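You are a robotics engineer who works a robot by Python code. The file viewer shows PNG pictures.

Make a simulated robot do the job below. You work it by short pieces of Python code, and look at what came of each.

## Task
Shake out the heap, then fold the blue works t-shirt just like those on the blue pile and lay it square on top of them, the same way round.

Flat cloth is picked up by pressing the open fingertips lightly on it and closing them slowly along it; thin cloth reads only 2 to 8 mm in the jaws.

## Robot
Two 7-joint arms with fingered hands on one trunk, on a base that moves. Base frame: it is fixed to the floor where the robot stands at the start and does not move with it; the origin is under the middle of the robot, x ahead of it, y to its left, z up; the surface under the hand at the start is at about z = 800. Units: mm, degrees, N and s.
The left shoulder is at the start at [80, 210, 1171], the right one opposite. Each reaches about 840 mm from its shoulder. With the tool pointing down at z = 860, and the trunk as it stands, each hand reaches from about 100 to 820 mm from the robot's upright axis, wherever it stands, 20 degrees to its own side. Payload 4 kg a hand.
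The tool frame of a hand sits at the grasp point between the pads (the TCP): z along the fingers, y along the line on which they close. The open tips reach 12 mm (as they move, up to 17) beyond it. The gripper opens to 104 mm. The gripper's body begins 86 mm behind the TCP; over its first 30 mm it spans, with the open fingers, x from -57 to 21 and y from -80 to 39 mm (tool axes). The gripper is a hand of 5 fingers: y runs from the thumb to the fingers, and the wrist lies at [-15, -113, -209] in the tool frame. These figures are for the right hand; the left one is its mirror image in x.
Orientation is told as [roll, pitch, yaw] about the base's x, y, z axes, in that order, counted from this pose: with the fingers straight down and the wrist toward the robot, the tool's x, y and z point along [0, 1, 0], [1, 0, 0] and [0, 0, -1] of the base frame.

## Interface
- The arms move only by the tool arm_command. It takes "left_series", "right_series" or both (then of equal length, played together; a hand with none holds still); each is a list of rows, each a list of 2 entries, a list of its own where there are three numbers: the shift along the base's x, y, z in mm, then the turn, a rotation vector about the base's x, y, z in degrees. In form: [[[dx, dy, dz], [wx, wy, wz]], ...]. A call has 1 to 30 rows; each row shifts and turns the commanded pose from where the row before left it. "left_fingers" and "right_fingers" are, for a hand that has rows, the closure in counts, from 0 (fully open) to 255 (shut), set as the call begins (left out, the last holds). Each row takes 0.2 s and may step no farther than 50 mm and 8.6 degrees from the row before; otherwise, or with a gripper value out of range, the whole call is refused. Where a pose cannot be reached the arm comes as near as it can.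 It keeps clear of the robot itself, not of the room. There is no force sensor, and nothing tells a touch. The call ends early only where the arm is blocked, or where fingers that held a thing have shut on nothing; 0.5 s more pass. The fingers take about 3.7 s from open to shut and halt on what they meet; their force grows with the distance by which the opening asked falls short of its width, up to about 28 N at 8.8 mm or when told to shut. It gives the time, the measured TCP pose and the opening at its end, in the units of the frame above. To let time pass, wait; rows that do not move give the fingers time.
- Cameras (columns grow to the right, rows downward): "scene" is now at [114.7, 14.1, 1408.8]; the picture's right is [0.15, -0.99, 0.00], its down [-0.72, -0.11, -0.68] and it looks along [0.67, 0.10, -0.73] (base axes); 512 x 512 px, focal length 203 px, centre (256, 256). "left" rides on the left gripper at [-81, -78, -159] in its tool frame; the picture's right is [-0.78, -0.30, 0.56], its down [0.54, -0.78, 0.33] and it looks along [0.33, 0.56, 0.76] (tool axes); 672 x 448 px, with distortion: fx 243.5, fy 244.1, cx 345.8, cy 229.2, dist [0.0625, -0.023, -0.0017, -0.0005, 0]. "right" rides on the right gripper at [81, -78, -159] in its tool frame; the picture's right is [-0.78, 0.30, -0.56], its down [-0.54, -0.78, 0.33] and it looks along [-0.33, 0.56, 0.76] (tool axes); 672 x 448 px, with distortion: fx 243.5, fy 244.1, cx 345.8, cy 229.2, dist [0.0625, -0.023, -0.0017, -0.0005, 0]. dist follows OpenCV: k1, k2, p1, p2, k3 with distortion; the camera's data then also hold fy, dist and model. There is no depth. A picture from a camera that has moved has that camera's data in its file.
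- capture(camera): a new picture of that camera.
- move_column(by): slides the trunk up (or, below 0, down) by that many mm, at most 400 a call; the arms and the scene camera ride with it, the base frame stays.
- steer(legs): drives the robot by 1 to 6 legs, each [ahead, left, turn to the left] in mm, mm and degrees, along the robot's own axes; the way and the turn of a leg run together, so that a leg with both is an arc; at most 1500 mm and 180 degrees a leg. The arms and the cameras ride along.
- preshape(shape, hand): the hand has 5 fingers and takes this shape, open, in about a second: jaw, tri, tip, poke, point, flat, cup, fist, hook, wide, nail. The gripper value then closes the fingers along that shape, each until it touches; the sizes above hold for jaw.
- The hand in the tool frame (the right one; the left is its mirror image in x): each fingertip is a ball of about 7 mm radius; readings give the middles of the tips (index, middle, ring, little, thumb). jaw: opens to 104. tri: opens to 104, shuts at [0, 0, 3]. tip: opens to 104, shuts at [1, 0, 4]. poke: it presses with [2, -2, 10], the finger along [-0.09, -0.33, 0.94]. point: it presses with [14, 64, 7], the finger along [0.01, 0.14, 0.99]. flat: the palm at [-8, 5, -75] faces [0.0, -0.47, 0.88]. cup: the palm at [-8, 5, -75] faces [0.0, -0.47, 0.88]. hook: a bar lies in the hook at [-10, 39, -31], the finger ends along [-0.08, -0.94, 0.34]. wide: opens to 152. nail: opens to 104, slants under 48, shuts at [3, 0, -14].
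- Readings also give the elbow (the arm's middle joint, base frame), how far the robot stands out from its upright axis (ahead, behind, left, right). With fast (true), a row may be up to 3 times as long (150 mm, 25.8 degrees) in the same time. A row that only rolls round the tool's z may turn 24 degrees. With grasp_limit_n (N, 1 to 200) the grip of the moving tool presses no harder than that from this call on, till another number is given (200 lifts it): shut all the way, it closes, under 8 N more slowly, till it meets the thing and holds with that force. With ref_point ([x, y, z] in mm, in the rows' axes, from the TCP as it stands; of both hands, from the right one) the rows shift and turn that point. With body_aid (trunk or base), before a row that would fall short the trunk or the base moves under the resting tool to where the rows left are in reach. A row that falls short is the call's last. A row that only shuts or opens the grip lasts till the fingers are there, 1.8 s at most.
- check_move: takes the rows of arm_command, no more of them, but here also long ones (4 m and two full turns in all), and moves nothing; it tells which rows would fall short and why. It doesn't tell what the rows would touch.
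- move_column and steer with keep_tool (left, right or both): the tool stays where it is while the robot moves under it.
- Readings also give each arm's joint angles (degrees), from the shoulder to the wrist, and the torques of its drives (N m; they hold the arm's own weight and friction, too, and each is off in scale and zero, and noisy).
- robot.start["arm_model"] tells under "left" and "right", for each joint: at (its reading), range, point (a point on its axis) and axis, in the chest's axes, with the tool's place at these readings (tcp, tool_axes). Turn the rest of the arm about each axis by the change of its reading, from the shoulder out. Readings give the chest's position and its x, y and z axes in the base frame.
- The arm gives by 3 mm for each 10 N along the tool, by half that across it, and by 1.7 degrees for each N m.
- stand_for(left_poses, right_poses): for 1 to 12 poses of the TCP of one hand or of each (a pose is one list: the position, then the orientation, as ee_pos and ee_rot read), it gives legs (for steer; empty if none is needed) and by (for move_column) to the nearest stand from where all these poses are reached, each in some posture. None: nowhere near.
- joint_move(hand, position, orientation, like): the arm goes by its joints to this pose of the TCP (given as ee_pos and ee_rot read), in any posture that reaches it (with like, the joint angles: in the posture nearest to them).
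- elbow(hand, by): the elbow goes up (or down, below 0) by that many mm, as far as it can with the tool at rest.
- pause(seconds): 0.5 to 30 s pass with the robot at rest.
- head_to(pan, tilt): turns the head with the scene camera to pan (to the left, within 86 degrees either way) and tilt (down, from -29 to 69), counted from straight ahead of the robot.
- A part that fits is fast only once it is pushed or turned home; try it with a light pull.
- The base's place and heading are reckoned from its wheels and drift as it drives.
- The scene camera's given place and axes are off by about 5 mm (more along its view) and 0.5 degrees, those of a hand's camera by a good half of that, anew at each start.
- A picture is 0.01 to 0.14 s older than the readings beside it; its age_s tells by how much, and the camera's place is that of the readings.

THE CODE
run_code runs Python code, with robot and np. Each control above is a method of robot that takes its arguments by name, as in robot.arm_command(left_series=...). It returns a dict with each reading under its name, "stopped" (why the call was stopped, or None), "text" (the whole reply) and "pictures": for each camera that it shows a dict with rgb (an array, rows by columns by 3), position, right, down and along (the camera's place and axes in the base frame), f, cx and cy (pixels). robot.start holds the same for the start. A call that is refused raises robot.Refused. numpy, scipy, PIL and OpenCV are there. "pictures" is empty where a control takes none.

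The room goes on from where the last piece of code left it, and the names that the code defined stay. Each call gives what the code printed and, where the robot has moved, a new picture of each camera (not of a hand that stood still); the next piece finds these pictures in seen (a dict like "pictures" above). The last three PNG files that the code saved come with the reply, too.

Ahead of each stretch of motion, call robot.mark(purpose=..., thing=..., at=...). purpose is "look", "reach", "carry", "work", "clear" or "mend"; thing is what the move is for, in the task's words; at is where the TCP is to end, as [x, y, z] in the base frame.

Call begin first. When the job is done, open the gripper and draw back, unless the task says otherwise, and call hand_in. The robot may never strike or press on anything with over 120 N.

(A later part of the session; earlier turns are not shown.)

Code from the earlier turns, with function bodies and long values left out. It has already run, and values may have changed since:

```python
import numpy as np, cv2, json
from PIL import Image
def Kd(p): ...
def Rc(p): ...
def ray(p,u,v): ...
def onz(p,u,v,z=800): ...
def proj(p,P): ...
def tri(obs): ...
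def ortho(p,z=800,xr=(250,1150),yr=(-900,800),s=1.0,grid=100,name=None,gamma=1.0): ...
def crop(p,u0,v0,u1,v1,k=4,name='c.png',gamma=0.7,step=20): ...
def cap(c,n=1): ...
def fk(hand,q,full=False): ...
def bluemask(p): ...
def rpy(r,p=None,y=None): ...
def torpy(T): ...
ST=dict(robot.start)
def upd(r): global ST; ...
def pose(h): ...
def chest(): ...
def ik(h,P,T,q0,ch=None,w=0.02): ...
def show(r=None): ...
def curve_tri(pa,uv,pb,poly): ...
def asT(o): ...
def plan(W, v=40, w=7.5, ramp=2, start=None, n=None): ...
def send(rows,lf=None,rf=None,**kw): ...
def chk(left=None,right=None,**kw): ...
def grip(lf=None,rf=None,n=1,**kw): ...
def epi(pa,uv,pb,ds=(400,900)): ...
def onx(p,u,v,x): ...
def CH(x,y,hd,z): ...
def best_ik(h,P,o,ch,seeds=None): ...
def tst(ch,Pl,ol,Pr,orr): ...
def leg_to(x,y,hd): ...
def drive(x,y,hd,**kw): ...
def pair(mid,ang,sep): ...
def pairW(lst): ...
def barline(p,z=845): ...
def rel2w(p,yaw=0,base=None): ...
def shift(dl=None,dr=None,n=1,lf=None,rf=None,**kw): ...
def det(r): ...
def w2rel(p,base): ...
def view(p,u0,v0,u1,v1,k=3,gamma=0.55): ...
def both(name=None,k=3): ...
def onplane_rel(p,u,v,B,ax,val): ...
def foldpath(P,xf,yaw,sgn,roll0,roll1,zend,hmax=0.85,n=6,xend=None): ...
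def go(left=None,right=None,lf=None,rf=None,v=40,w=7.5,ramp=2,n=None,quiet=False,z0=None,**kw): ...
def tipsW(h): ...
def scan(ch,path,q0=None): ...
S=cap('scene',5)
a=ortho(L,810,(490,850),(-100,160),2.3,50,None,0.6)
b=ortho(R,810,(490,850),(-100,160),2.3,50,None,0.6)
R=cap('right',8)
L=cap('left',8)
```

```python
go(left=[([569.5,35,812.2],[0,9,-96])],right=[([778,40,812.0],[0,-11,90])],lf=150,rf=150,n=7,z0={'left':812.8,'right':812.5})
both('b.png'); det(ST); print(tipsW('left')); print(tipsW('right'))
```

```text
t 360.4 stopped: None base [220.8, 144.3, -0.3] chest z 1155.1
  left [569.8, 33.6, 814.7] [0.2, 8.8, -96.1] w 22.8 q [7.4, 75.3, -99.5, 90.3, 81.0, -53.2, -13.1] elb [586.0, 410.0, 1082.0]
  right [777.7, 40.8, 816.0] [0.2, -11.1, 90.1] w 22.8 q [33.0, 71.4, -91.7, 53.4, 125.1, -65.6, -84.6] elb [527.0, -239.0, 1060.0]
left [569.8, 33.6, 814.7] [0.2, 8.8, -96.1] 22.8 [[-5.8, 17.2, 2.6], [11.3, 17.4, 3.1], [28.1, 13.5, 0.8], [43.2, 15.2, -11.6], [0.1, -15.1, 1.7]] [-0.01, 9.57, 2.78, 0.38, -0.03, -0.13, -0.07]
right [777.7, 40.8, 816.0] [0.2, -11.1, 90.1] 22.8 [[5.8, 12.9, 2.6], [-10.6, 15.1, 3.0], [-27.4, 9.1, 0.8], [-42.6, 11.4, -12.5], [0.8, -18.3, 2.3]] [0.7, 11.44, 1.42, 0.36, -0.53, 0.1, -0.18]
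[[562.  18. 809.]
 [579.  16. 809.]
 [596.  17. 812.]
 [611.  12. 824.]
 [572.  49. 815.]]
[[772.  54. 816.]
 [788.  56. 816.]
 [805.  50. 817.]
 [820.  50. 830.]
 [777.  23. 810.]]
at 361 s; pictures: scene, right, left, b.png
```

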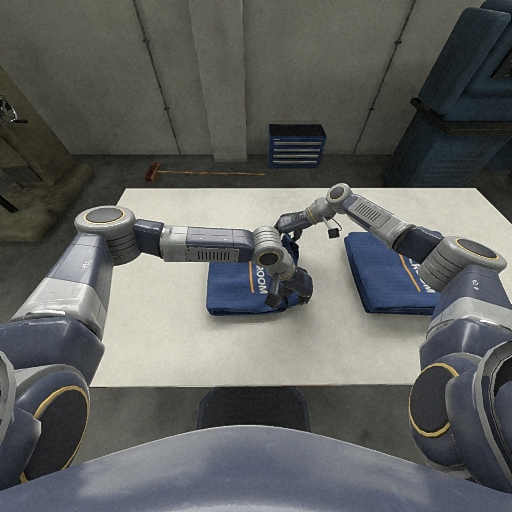

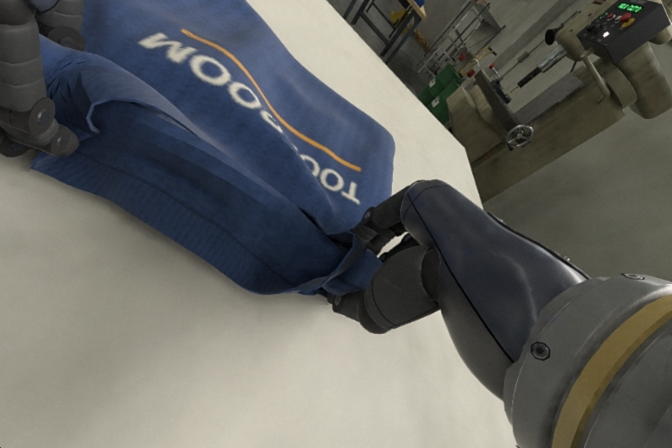

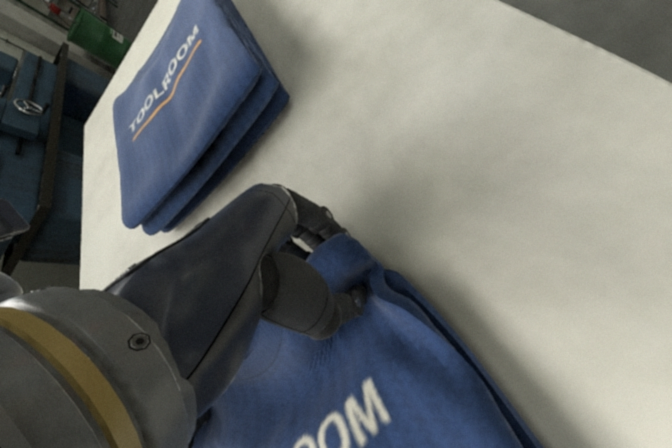

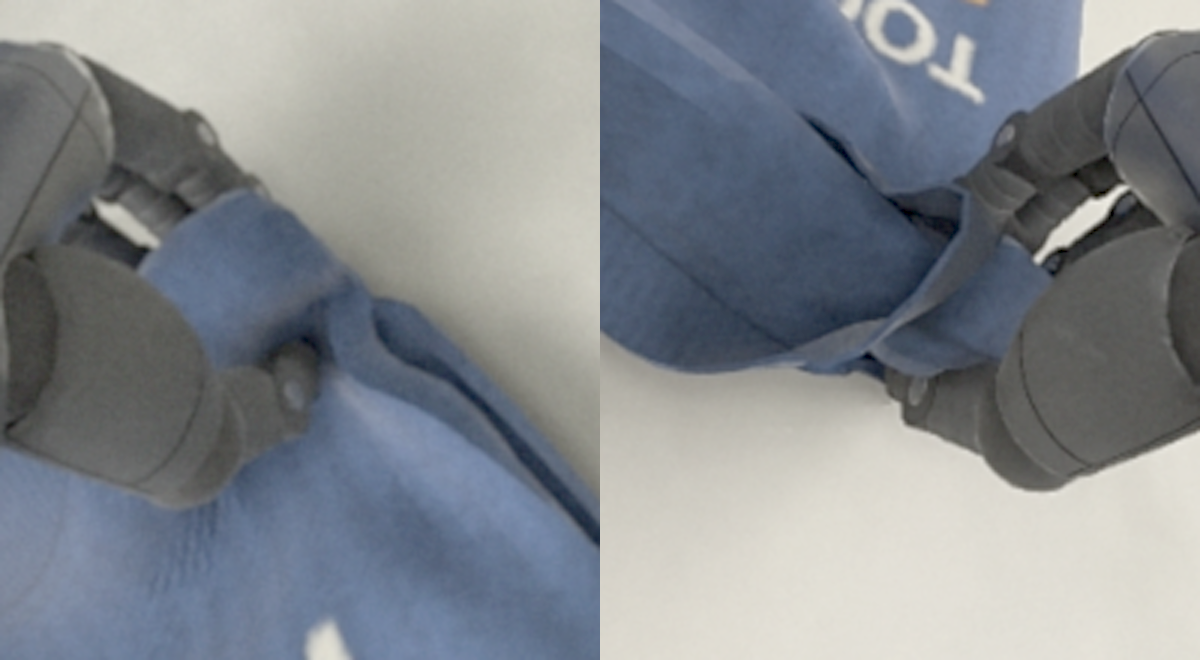

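```python
go(left=[([570,37,812.0],[0,12,-96])],right=[([778,44,811.8],[0,-14,90])],lf=255,rf=255,n=5,z0={'left':812.2,'right':812.0})
grip(255,255,n=1); det(ST)
robot.mark(purpose="carry",thing="folded blue t-shirt",at=[675,-480,890])
go(left=[([570,45,828],[0,8,-95]),([569,78,862],[0,2,-93])],right=[([778,51,828],[0,-10,90]),([779,82,862],[0,-3,90])],v=14,z0={'left':812.0,'right':811.8})
S=cap('scene',5); R=cap('right',5)
crop(S,180,200,350,330,6,'o.png',0.6); crop(R,0,60,420,380,3,'a.png',0.5); both('b.png')
```

```text
t 362.5 stopped: None base [220.9, 144.2, -0.3] chest z 1155.2
  left [569.5, 37.6, 815.0] [-0.1, 12.0, -96.4] w 9.5 q [5.6, 77.2, -100.2, 89.3, 82.4, -55.3, -12.3] elb [590.0, 400.0, 1092.0]
  right [778.4, 42.8, 817.8] [-0.1, -14.3, 90.1] w 4.4 q [33.5, 69.7, -89.9, 52.4, 126.4, -66.4, -87.0] elb [523.0, -239.0, 1051.0]
left [570.0, 37.7, 815.3] [-0.1, 12.0, -96.4] 6.1 [[-9.5, 10.6, 3.9], [11.5, 10.5, 4.2], [26.9, 7.1, 1.7], [42.5, 7.8, -11.6], [-1.9, -7.7, 0.5]] [-0.04, 9.57, 2.94, 0.63, 0.24, -0.12, 0.01]
right [777.8, 42.8, 818.4] [-0.1, -14.3, 90.1] 0.0 [[6.4, 8.0, 5.4], [-12.6, 5.4, 4.4], [-27.6, -0.7, 0.2], [-41.9, 2.1, -13.0], [2.5, -13.6, 1.9]] [-0.26, 9.17, -0.01, 0.3, -1.03, 0.44, -0.27]
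t 365.6 stopped: None base [220.8, 144.3, -0.3] chest z 1155.0
  left [568.9, 79.4, 862.4] [-0.4, 2.3, -92.8] w 3.7 q [22.5, 77.1, -96.7, 103.0, 83.9, -52.6, -13.8] elb [563.0, 483.0, 1091.0]
  right [779.2, 81.7, 862.1] [0.0, -2.6, 90.0] w 0.0 q [27.2, 80.9, -94.4, 59.9, 121.0, -62.6, -68.5] elb [554.0, -221.0, 1109.0]
at 367 s; pictures: scene, right, left, o.png, a.png, b.png
```

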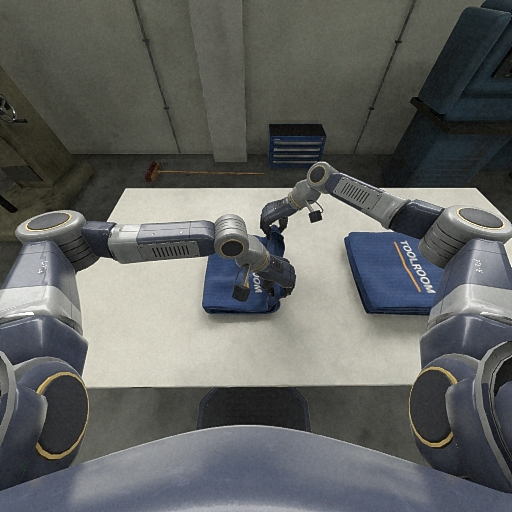

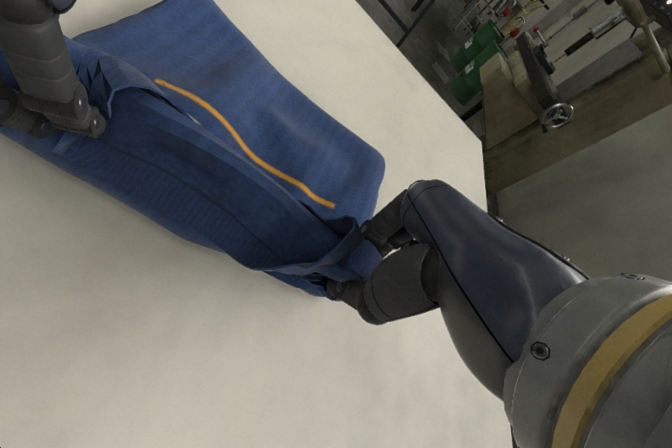

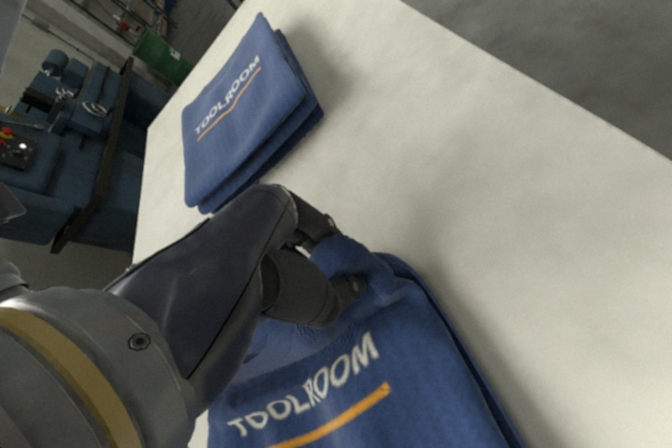

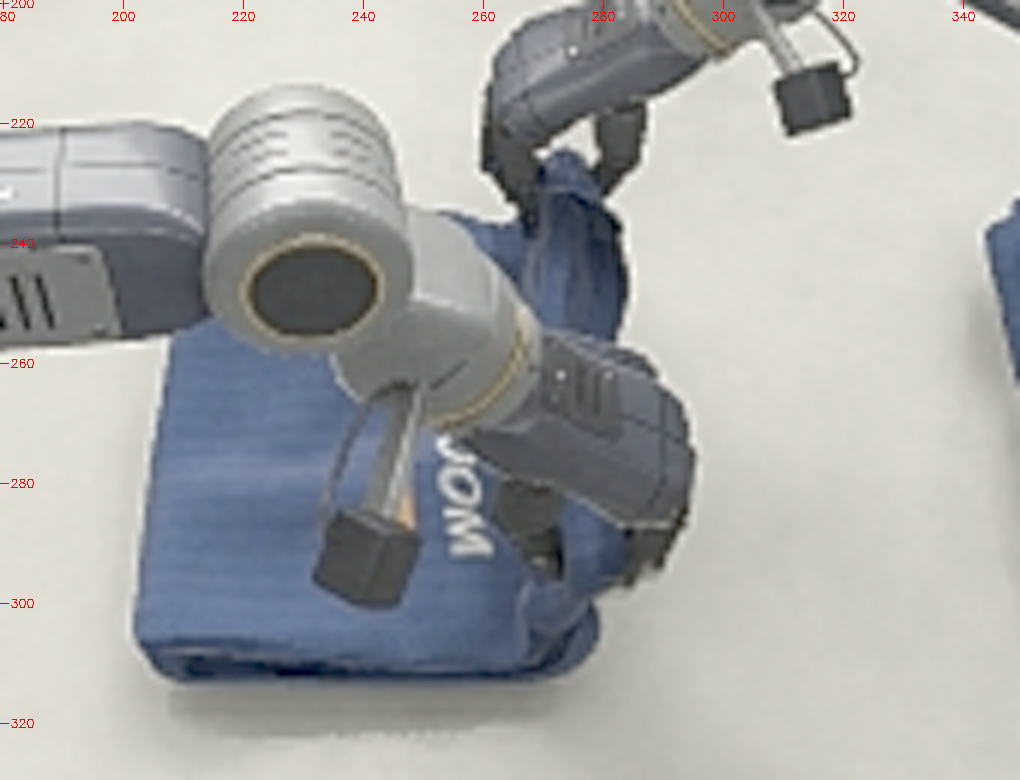

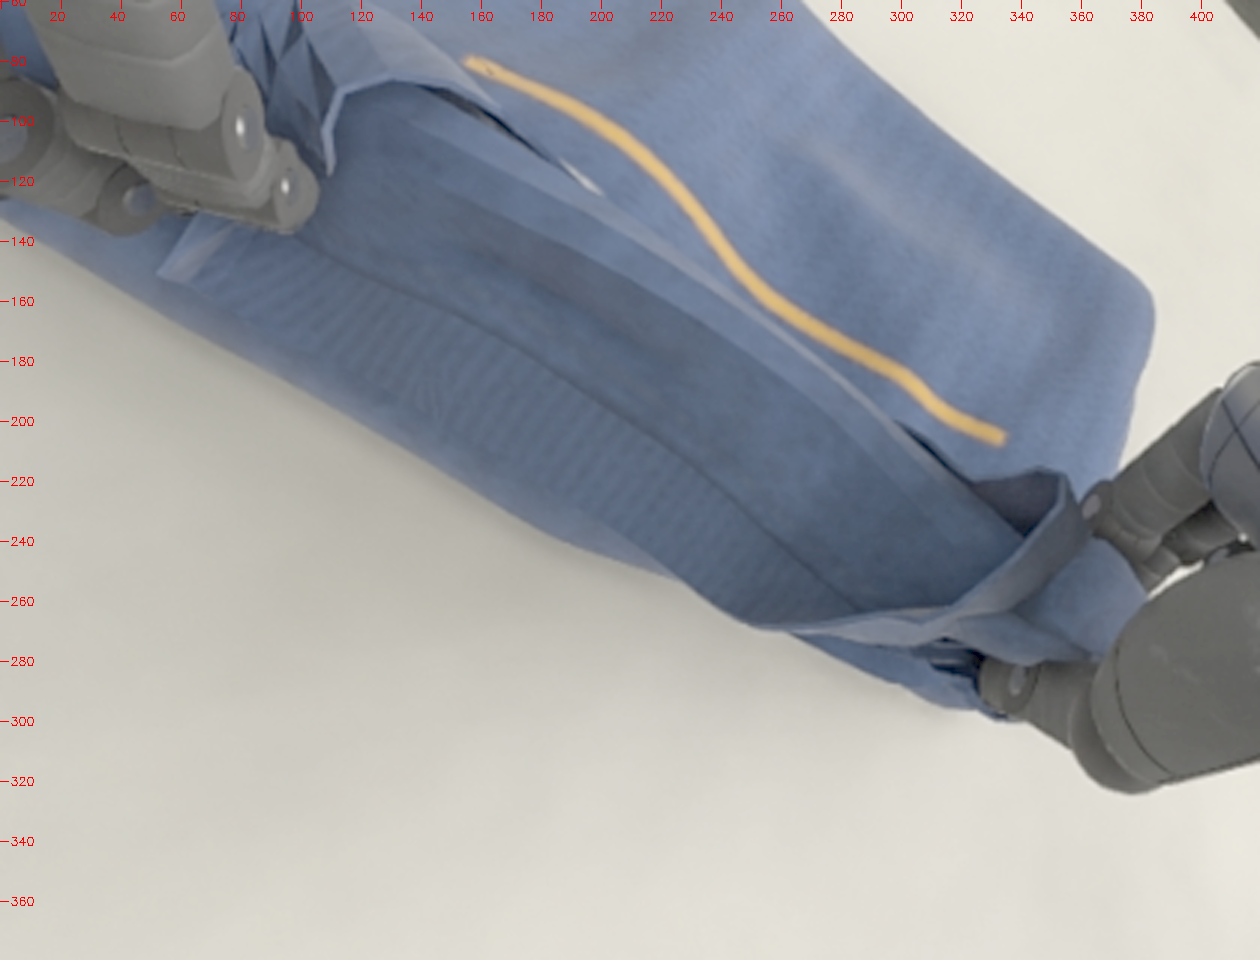

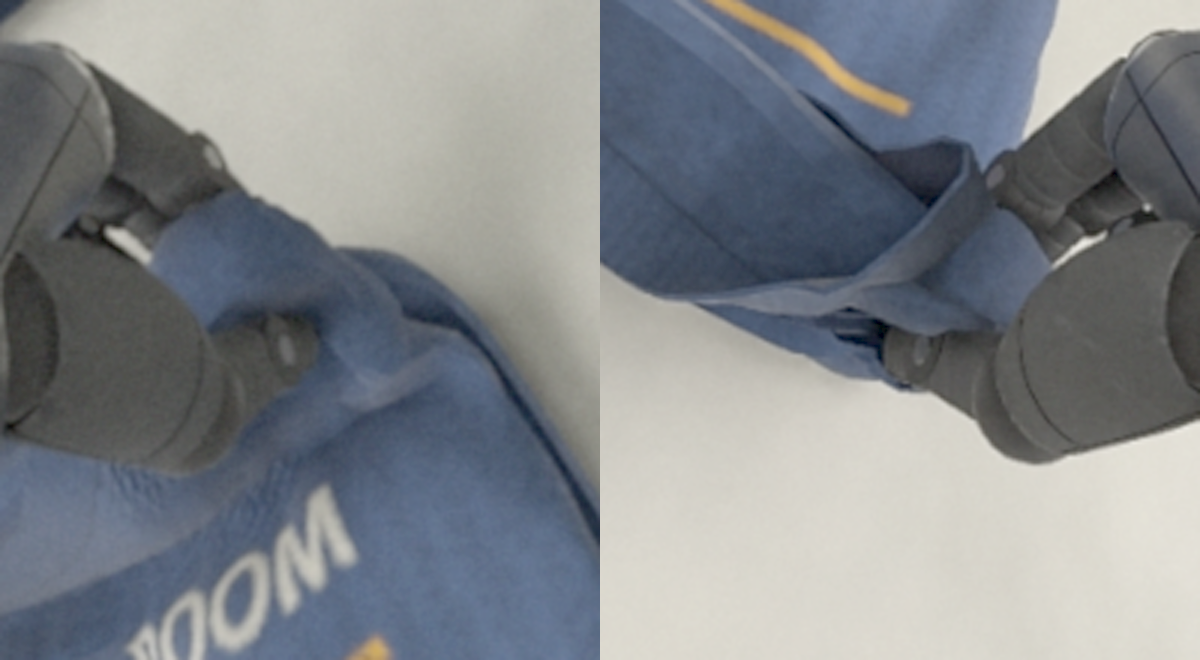

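```python
go(left=[([568,160,950],[0,0,-88])],right=[([780,162,950],[0,0,88])],v=22)
S=cap('scene',5); R=cap('right',5)
crop(S,150,160,350,330,5,'o.png',0.6); crop(R,0,40,420,380,3,'a.png',0.45)
```

```text
t 369.5 stopped: None base [220.8, 144.3, -0.3] chest z 1155.5
  left [568.4, 159.6, 950.2] [0.0, 0.2, -88.1] w 3.1 q [41.2, 85.5, -85.9, 115.3, 97.3, -60.0, -16.4] elb [512.0, 565.0, 1131.0]
  right [779.9, 161.1, 950.5] [-0.1, 0.0, 87.9] w 0.0 q [16.5, 92.7, -93.3, 59.6, 122.2, -63.4, -52.3] elb [581.0, -172.0, 1171.0]
at 370 s; pictures: scene, right, left, o.png, a.png
```

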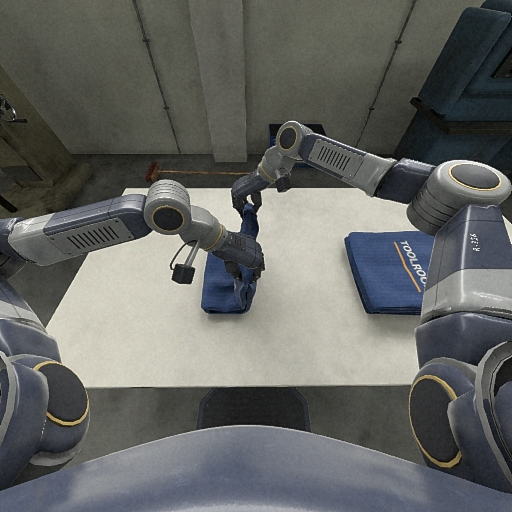

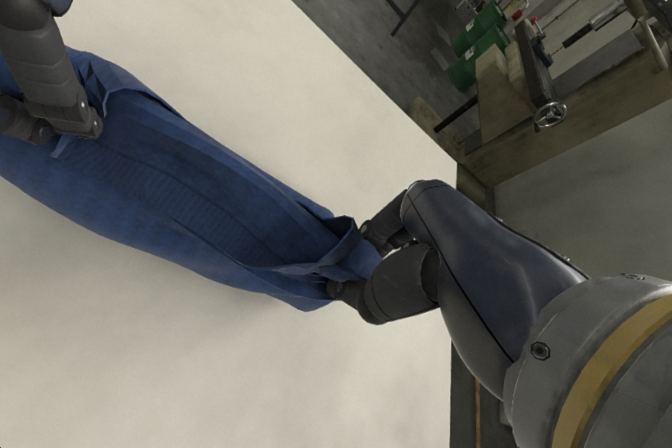

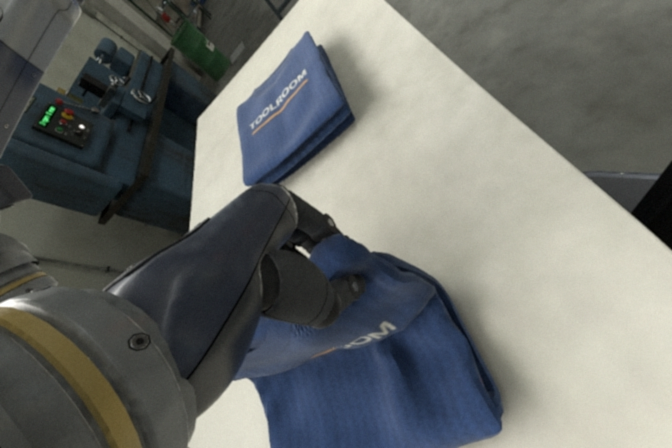

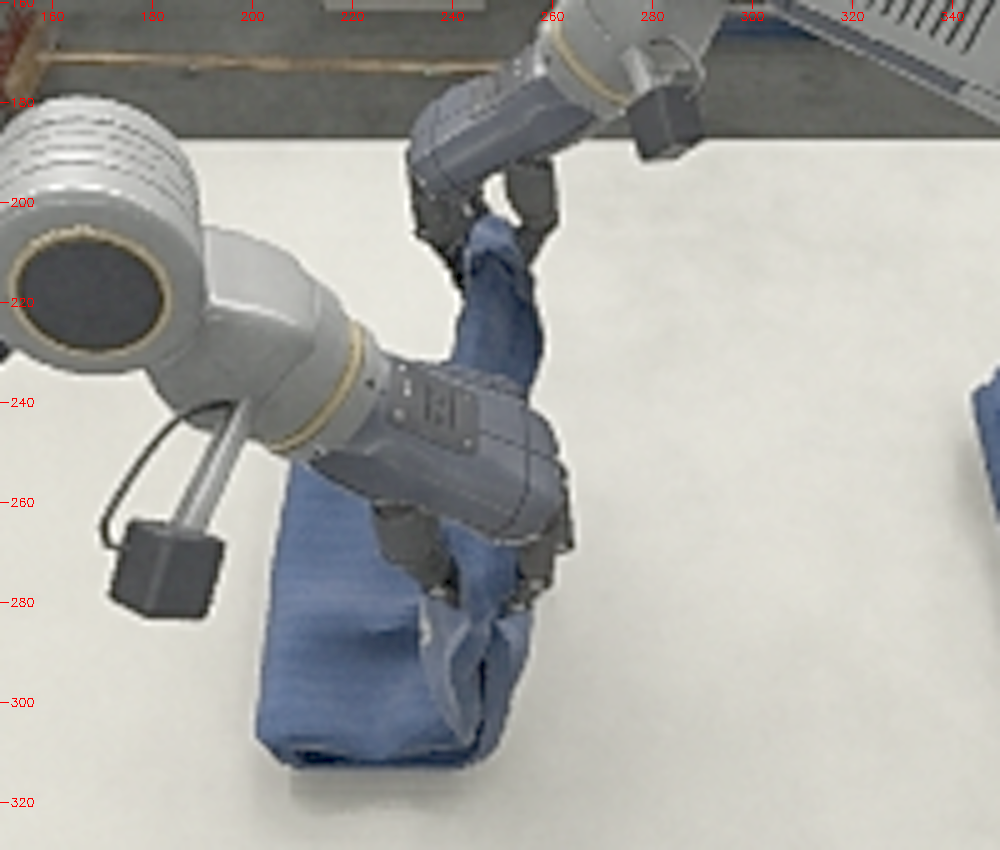

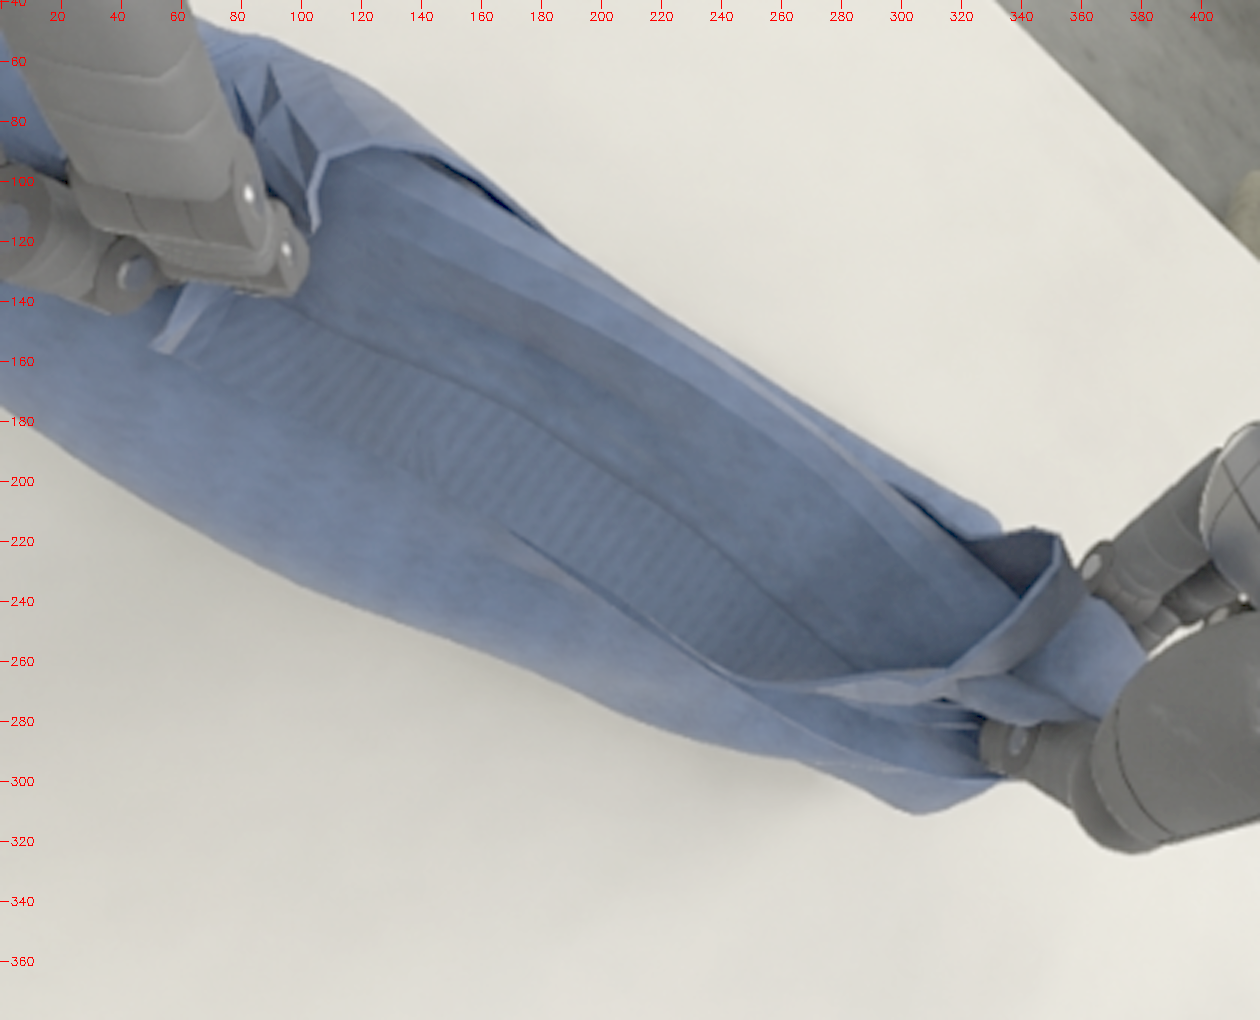

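```python
L1=cap('left',6)
go(left=[([568,232,1030],[0,0,-85]),([568,250,1090],[0,0,-83]),([568,245,1140],[0,0,-82])],right=[([780,232,1030],[0,0,85]),([780,250,1090],[0,0,83]),([780,245,1140],[0,0,82])],v=24)
L2=cap('left',6); S2=cap('scene',6)
crop(L1,225,20,370,200,6,'a.png',0.6,10); crop(S2,130,120,512,340,3,'o.png',0.6)
Image.fromarray(L2['rgb']).save('b.png')
```

```text
t 373.1 stopped: None base [220.8, 144.3, -0.3] chest z 1155.3
  left [567.8, 245.6, 1140.0] [0.1, -0.1, -82.1] w 3.1 q [52.5, 99.8, -51.3, 106.5, 124.0, -87.1, -14.7] elb [470.0, 599.0, 1194.0]
  right [780.3, 245.3, 1139.7] [0.1, 0.0, 82.2] w 0.0 q [-1.3, 111.5, -88.3, 39.5, 125.7, -78.0, -38.0] elb [579.0, -81.0, 1265.0]
at 374 s; pictures: scene, right, left, a.png, o.png, b.png
```

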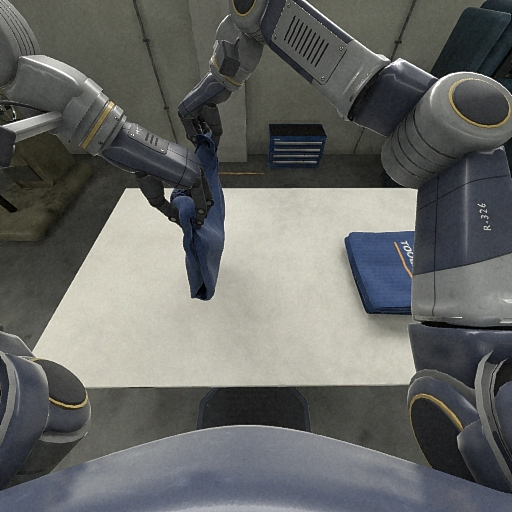

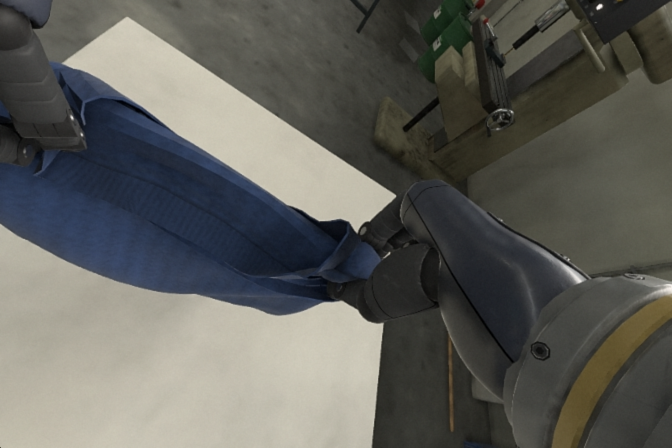

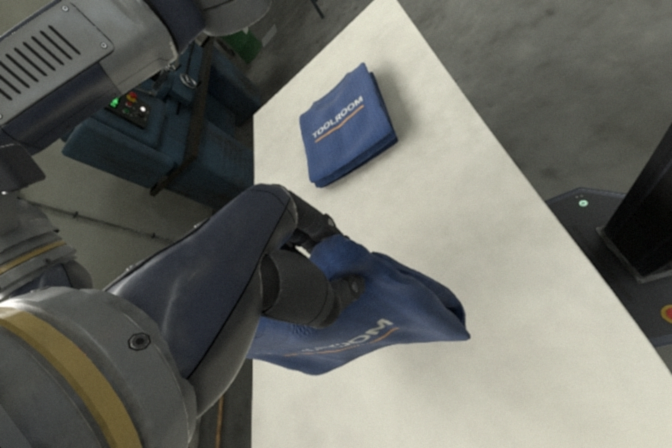

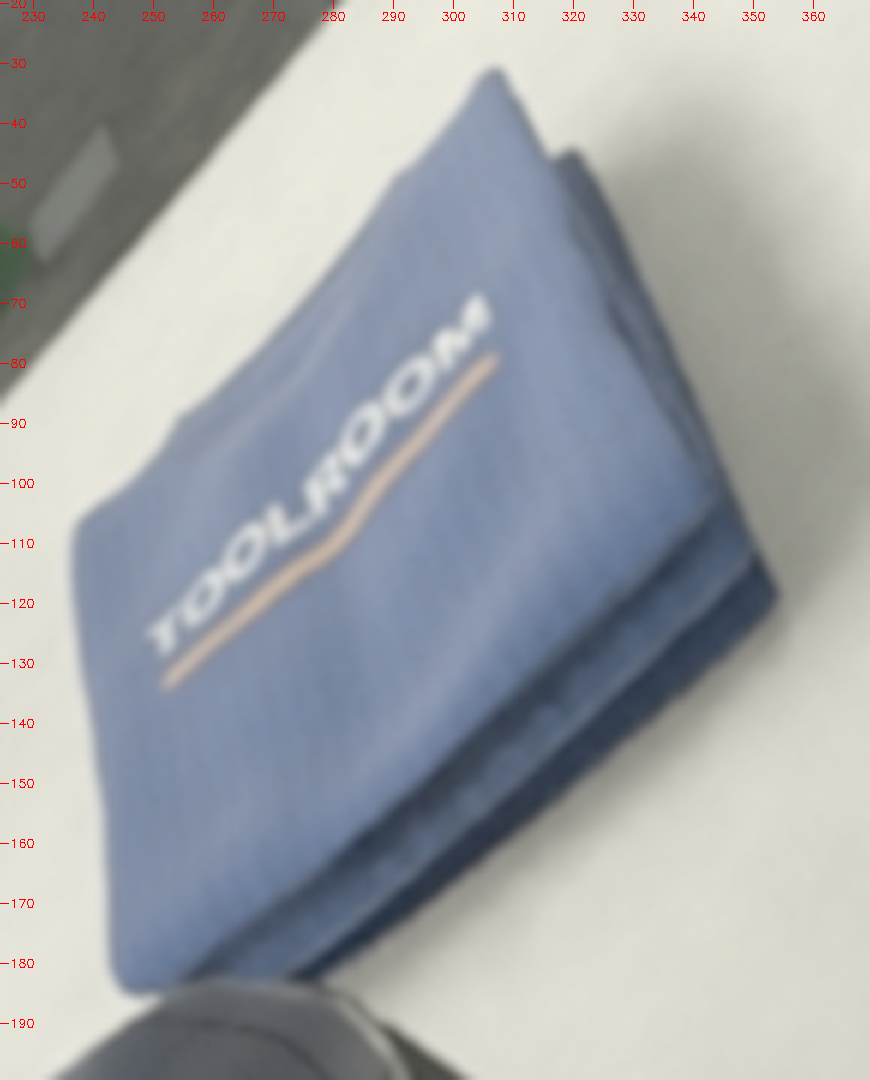

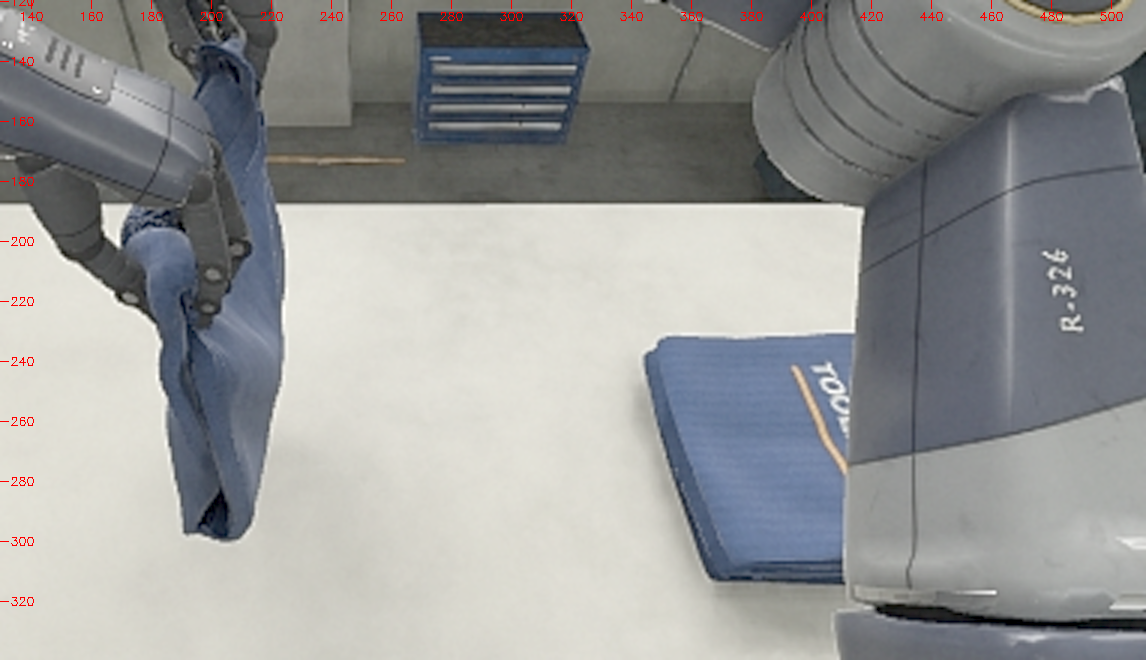

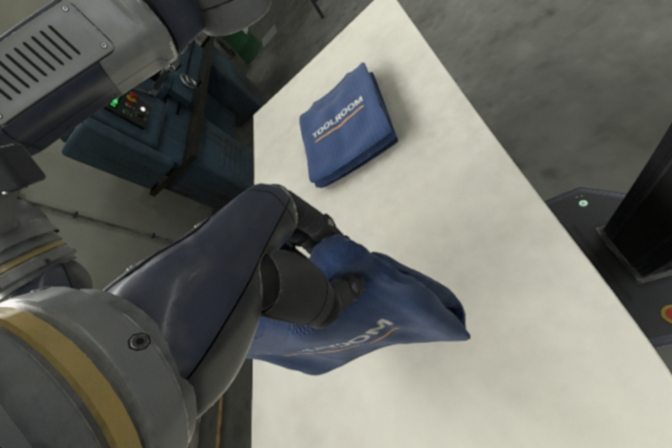

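```python
crop(L2,290,55,410,195,7,'a.png',0.6,10)
print('bundle bottom near',tri([(S2,195,298),(L2,469,338)]))
print('stripe far',tri([(L1,251.7,134),(L2,315.5,142)]),'near',tri([(L1,307.5,79),(L2,364,106)]))
```

```text
bundle bottom near (array([539.88422865, 298.41697924, 893.58953044]), [array([ 0.7, -0.9]), array([2.3, 0.9])])
stripe far (array([ 749.45491882, -317.91873623,  862.23163959]), [array([ 0.1, -0.2]), array([-0.1,  0.1])]) near (array([ 571.23550566, -314.78651824,  861.76640315]), [array([-0.,  0.]), array([-0., -0.])])
at 374 s; pictures: a.png
```

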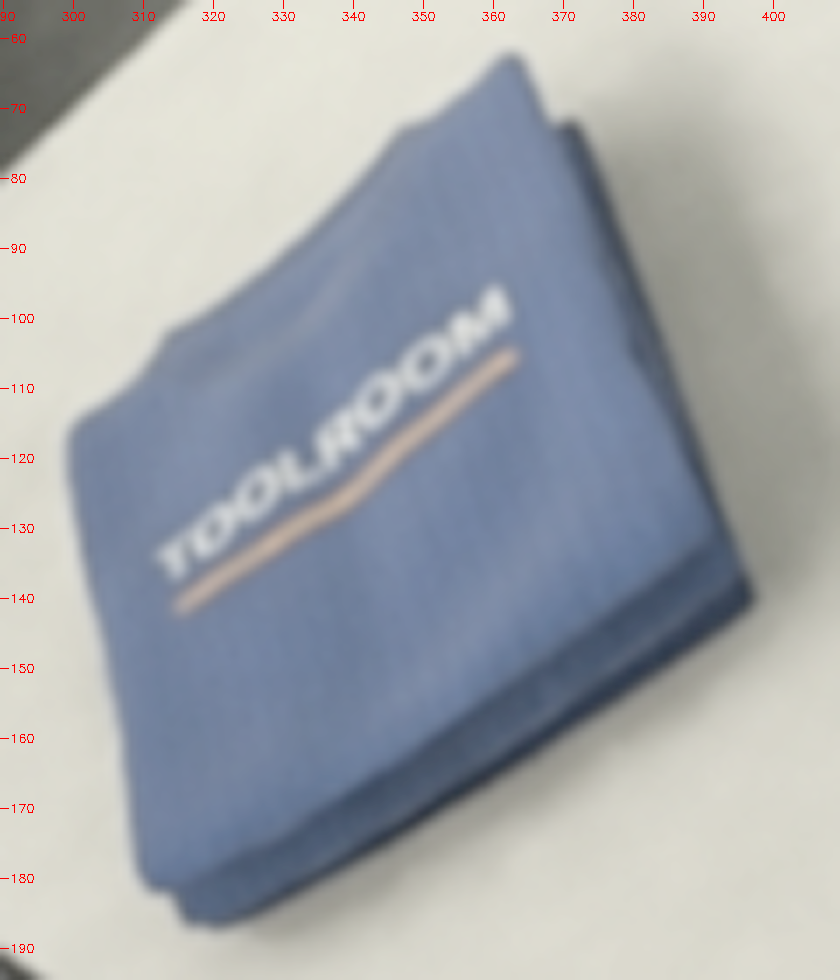

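```python
for nm,a,b in [('near shoulder',(307,31),(362.5,62.5)),('far shoulder',(237,107.5),(299.5,116.5)),('near neck',(291,49),(347,73)),('far neck',(254.5,89),(313.5,102)),('near fold top',(344,100),(391.5,130)),('near fold bottom',(354,118.5),(397.3,140)),('far fold top',(245,184.5),(310.5,181)),('2nd near shoulder',(320,44.5),(371,72))]:
    print(nm,tri([(L1,*a),(L2,*b)])[0].round(), onz(L2,*b,858).round())
robot.mark(purpose="carry",thing="folded blue t-shirt",at=[662,-420,900])
drive(215,-255,0)
S=cap('scene',5); L=cap('left',5); R=cap('right',5)
ortho(S,860,(400,900),(-700,0),1.6,50,'o.png',0.7)
ortho(L,860,(400,900),(-700,0),1.6,50,'b.png',0.7)
```

```text
near shoulder [ 531. -503.  855.] [ 531. -496.  858.]
far shoulder [ 797. -496.  858.] [ 798. -497.  858.]
near neck [ 591. -541.  841.] [ 587. -509.  858.]
far neck [ 738. -538.  843.] [ 730. -509.  858.]
near fold top [ 528. -181.  855.] [ 530. -177.  858.]
near fold bottom [ 532. -191.  806.] [ 526. -138.  858.]
far fold top [ 797. -194.  854.] [ 794. -190.  858.]
2nd near shoulder [ 523. -501.  814.] [ 520. -427.  858.]
t 377.3 stopped: None base [212.7, -260.7, -0.1] chest z 1154.1
  left [561.2, -157.0, 1139.7] [0.0, -0.2, -82.1] w 3.1 q [48.7, 95.6, -47.3, 106.3, 119.8, -92.1, -11.7] elb [480.0, 183.0, 1170.0]
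  right [773.4, -157.3, 1139.2] [0.1, 0.0, 82.2] w 0.0 q [-1.4, 111.6, -88.2, 39.3, 125.7, -78.2, -38.1] elb [572.0, -485.0, 1264.0]
at 380 s; pictures: scene, right, left, o.png, b.png
```

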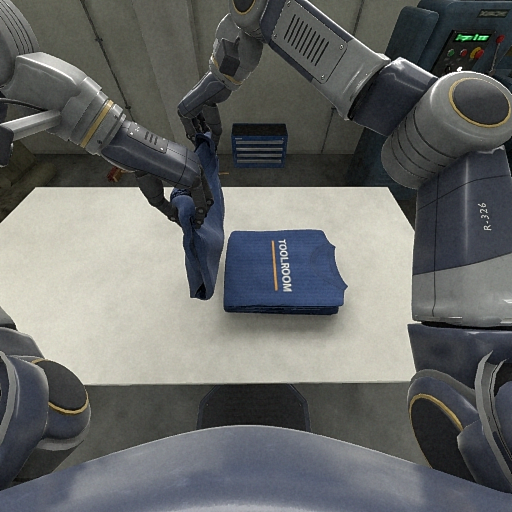

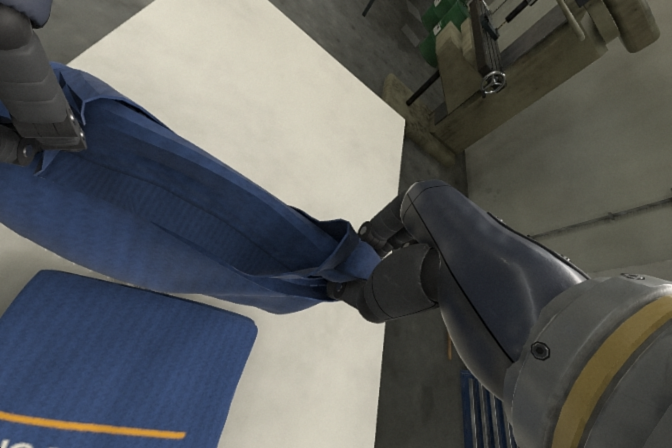

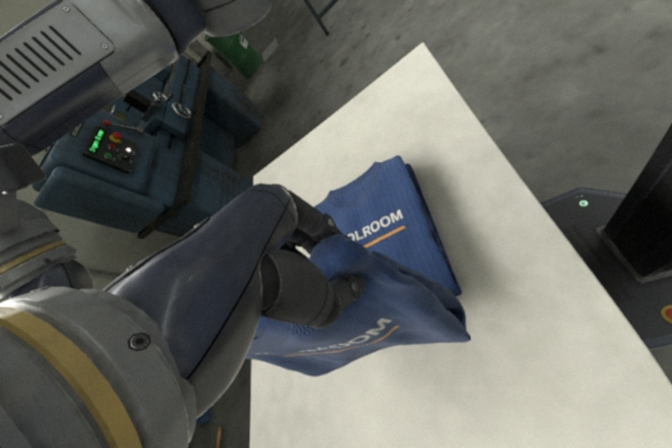

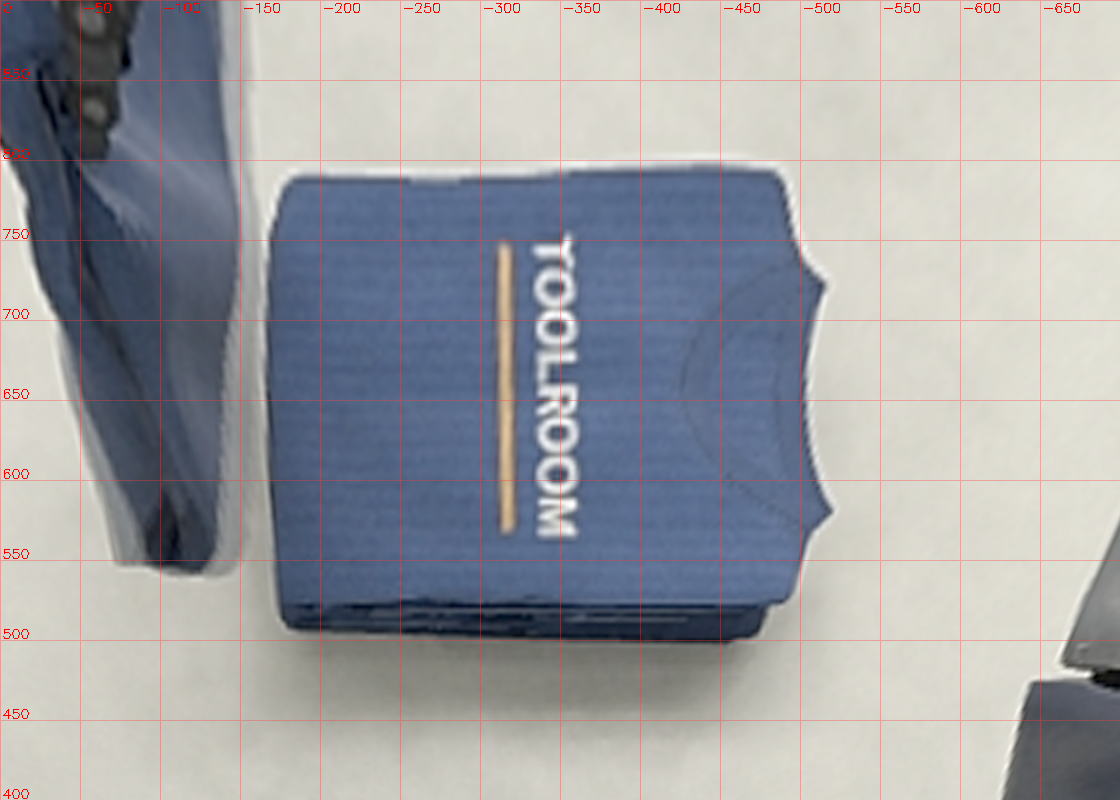

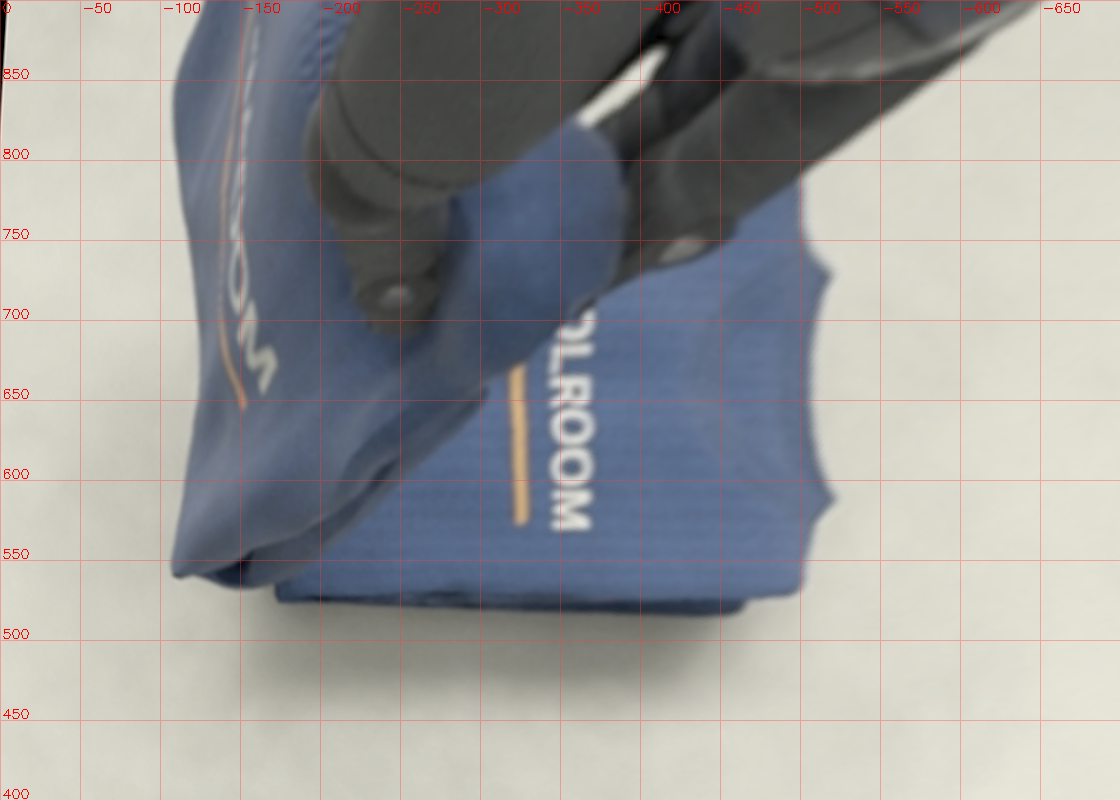

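```python
Wl=[([558,-190,1115],[0,0,-83]),([557,-228,1092],[0,0,-84]),([557,-270,1058],[0,0,-85])]
Wr=[([770,-190,1115],[0,0,83]),([769,-228,1092],[0,0,84]),([769,-270,1058],[0,0,85])]
chk(left=Wl+[([557,-420,895],[0,8,-90]),([565,-510,905],[0,5,-88])],right=Wr+[([769,-420,895],[0,-10,90]),([760,-510,905],[0,-5,88])])
go(left=Wl,right=Wr,v=16)
S=cap('scene',4)
crop(S,170,170,380,340,5,'o.png',0.6)
ortho(S,870,(400,900),(-600,0),1.6,50,'b.png',0.7)
```

```text
every row is in reach
left fingertips at the last pose, as now bent (base frame): [[559.0, -523.0, 900.0], [576.0, -521.0, 901.0], [592.0, -517.0, 905.0], [609.0, -517.0, 917.0], [563.0, -504.0, 904.0]]
right fingertips at the last pose, as now bent (base frame): [[753.0, -505.0, 901.0], [772.0, -507.0, 900.0], [787.0, -512.0, 905.0], [801.0, -512.0, 918.0], [757.0, -526.0, 900.0]]
t 383.0 stopped: None base [212.6, -261.0, -0.1] chest z 1153.8
  left [556.9, -273.1, 1057.9] [0.0, 0.2, -85.1] w 3.1 q [31.2, 92.2, -64.7, 110.7, 103.1, -75.9, -2.6] elb [541.0, 119.0, 1157.0]
  right [768.5, -271.1, 1058.0] [0.0, -0.1, 84.8] w 0.0 q [20.8, 103.4, -86.4, 60.6, 125.9, -72.7, -45.7] elb [558.0, -595.0, 1222.0]
at 385 s; pictures: scene, right, left, o.png, b.png
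```

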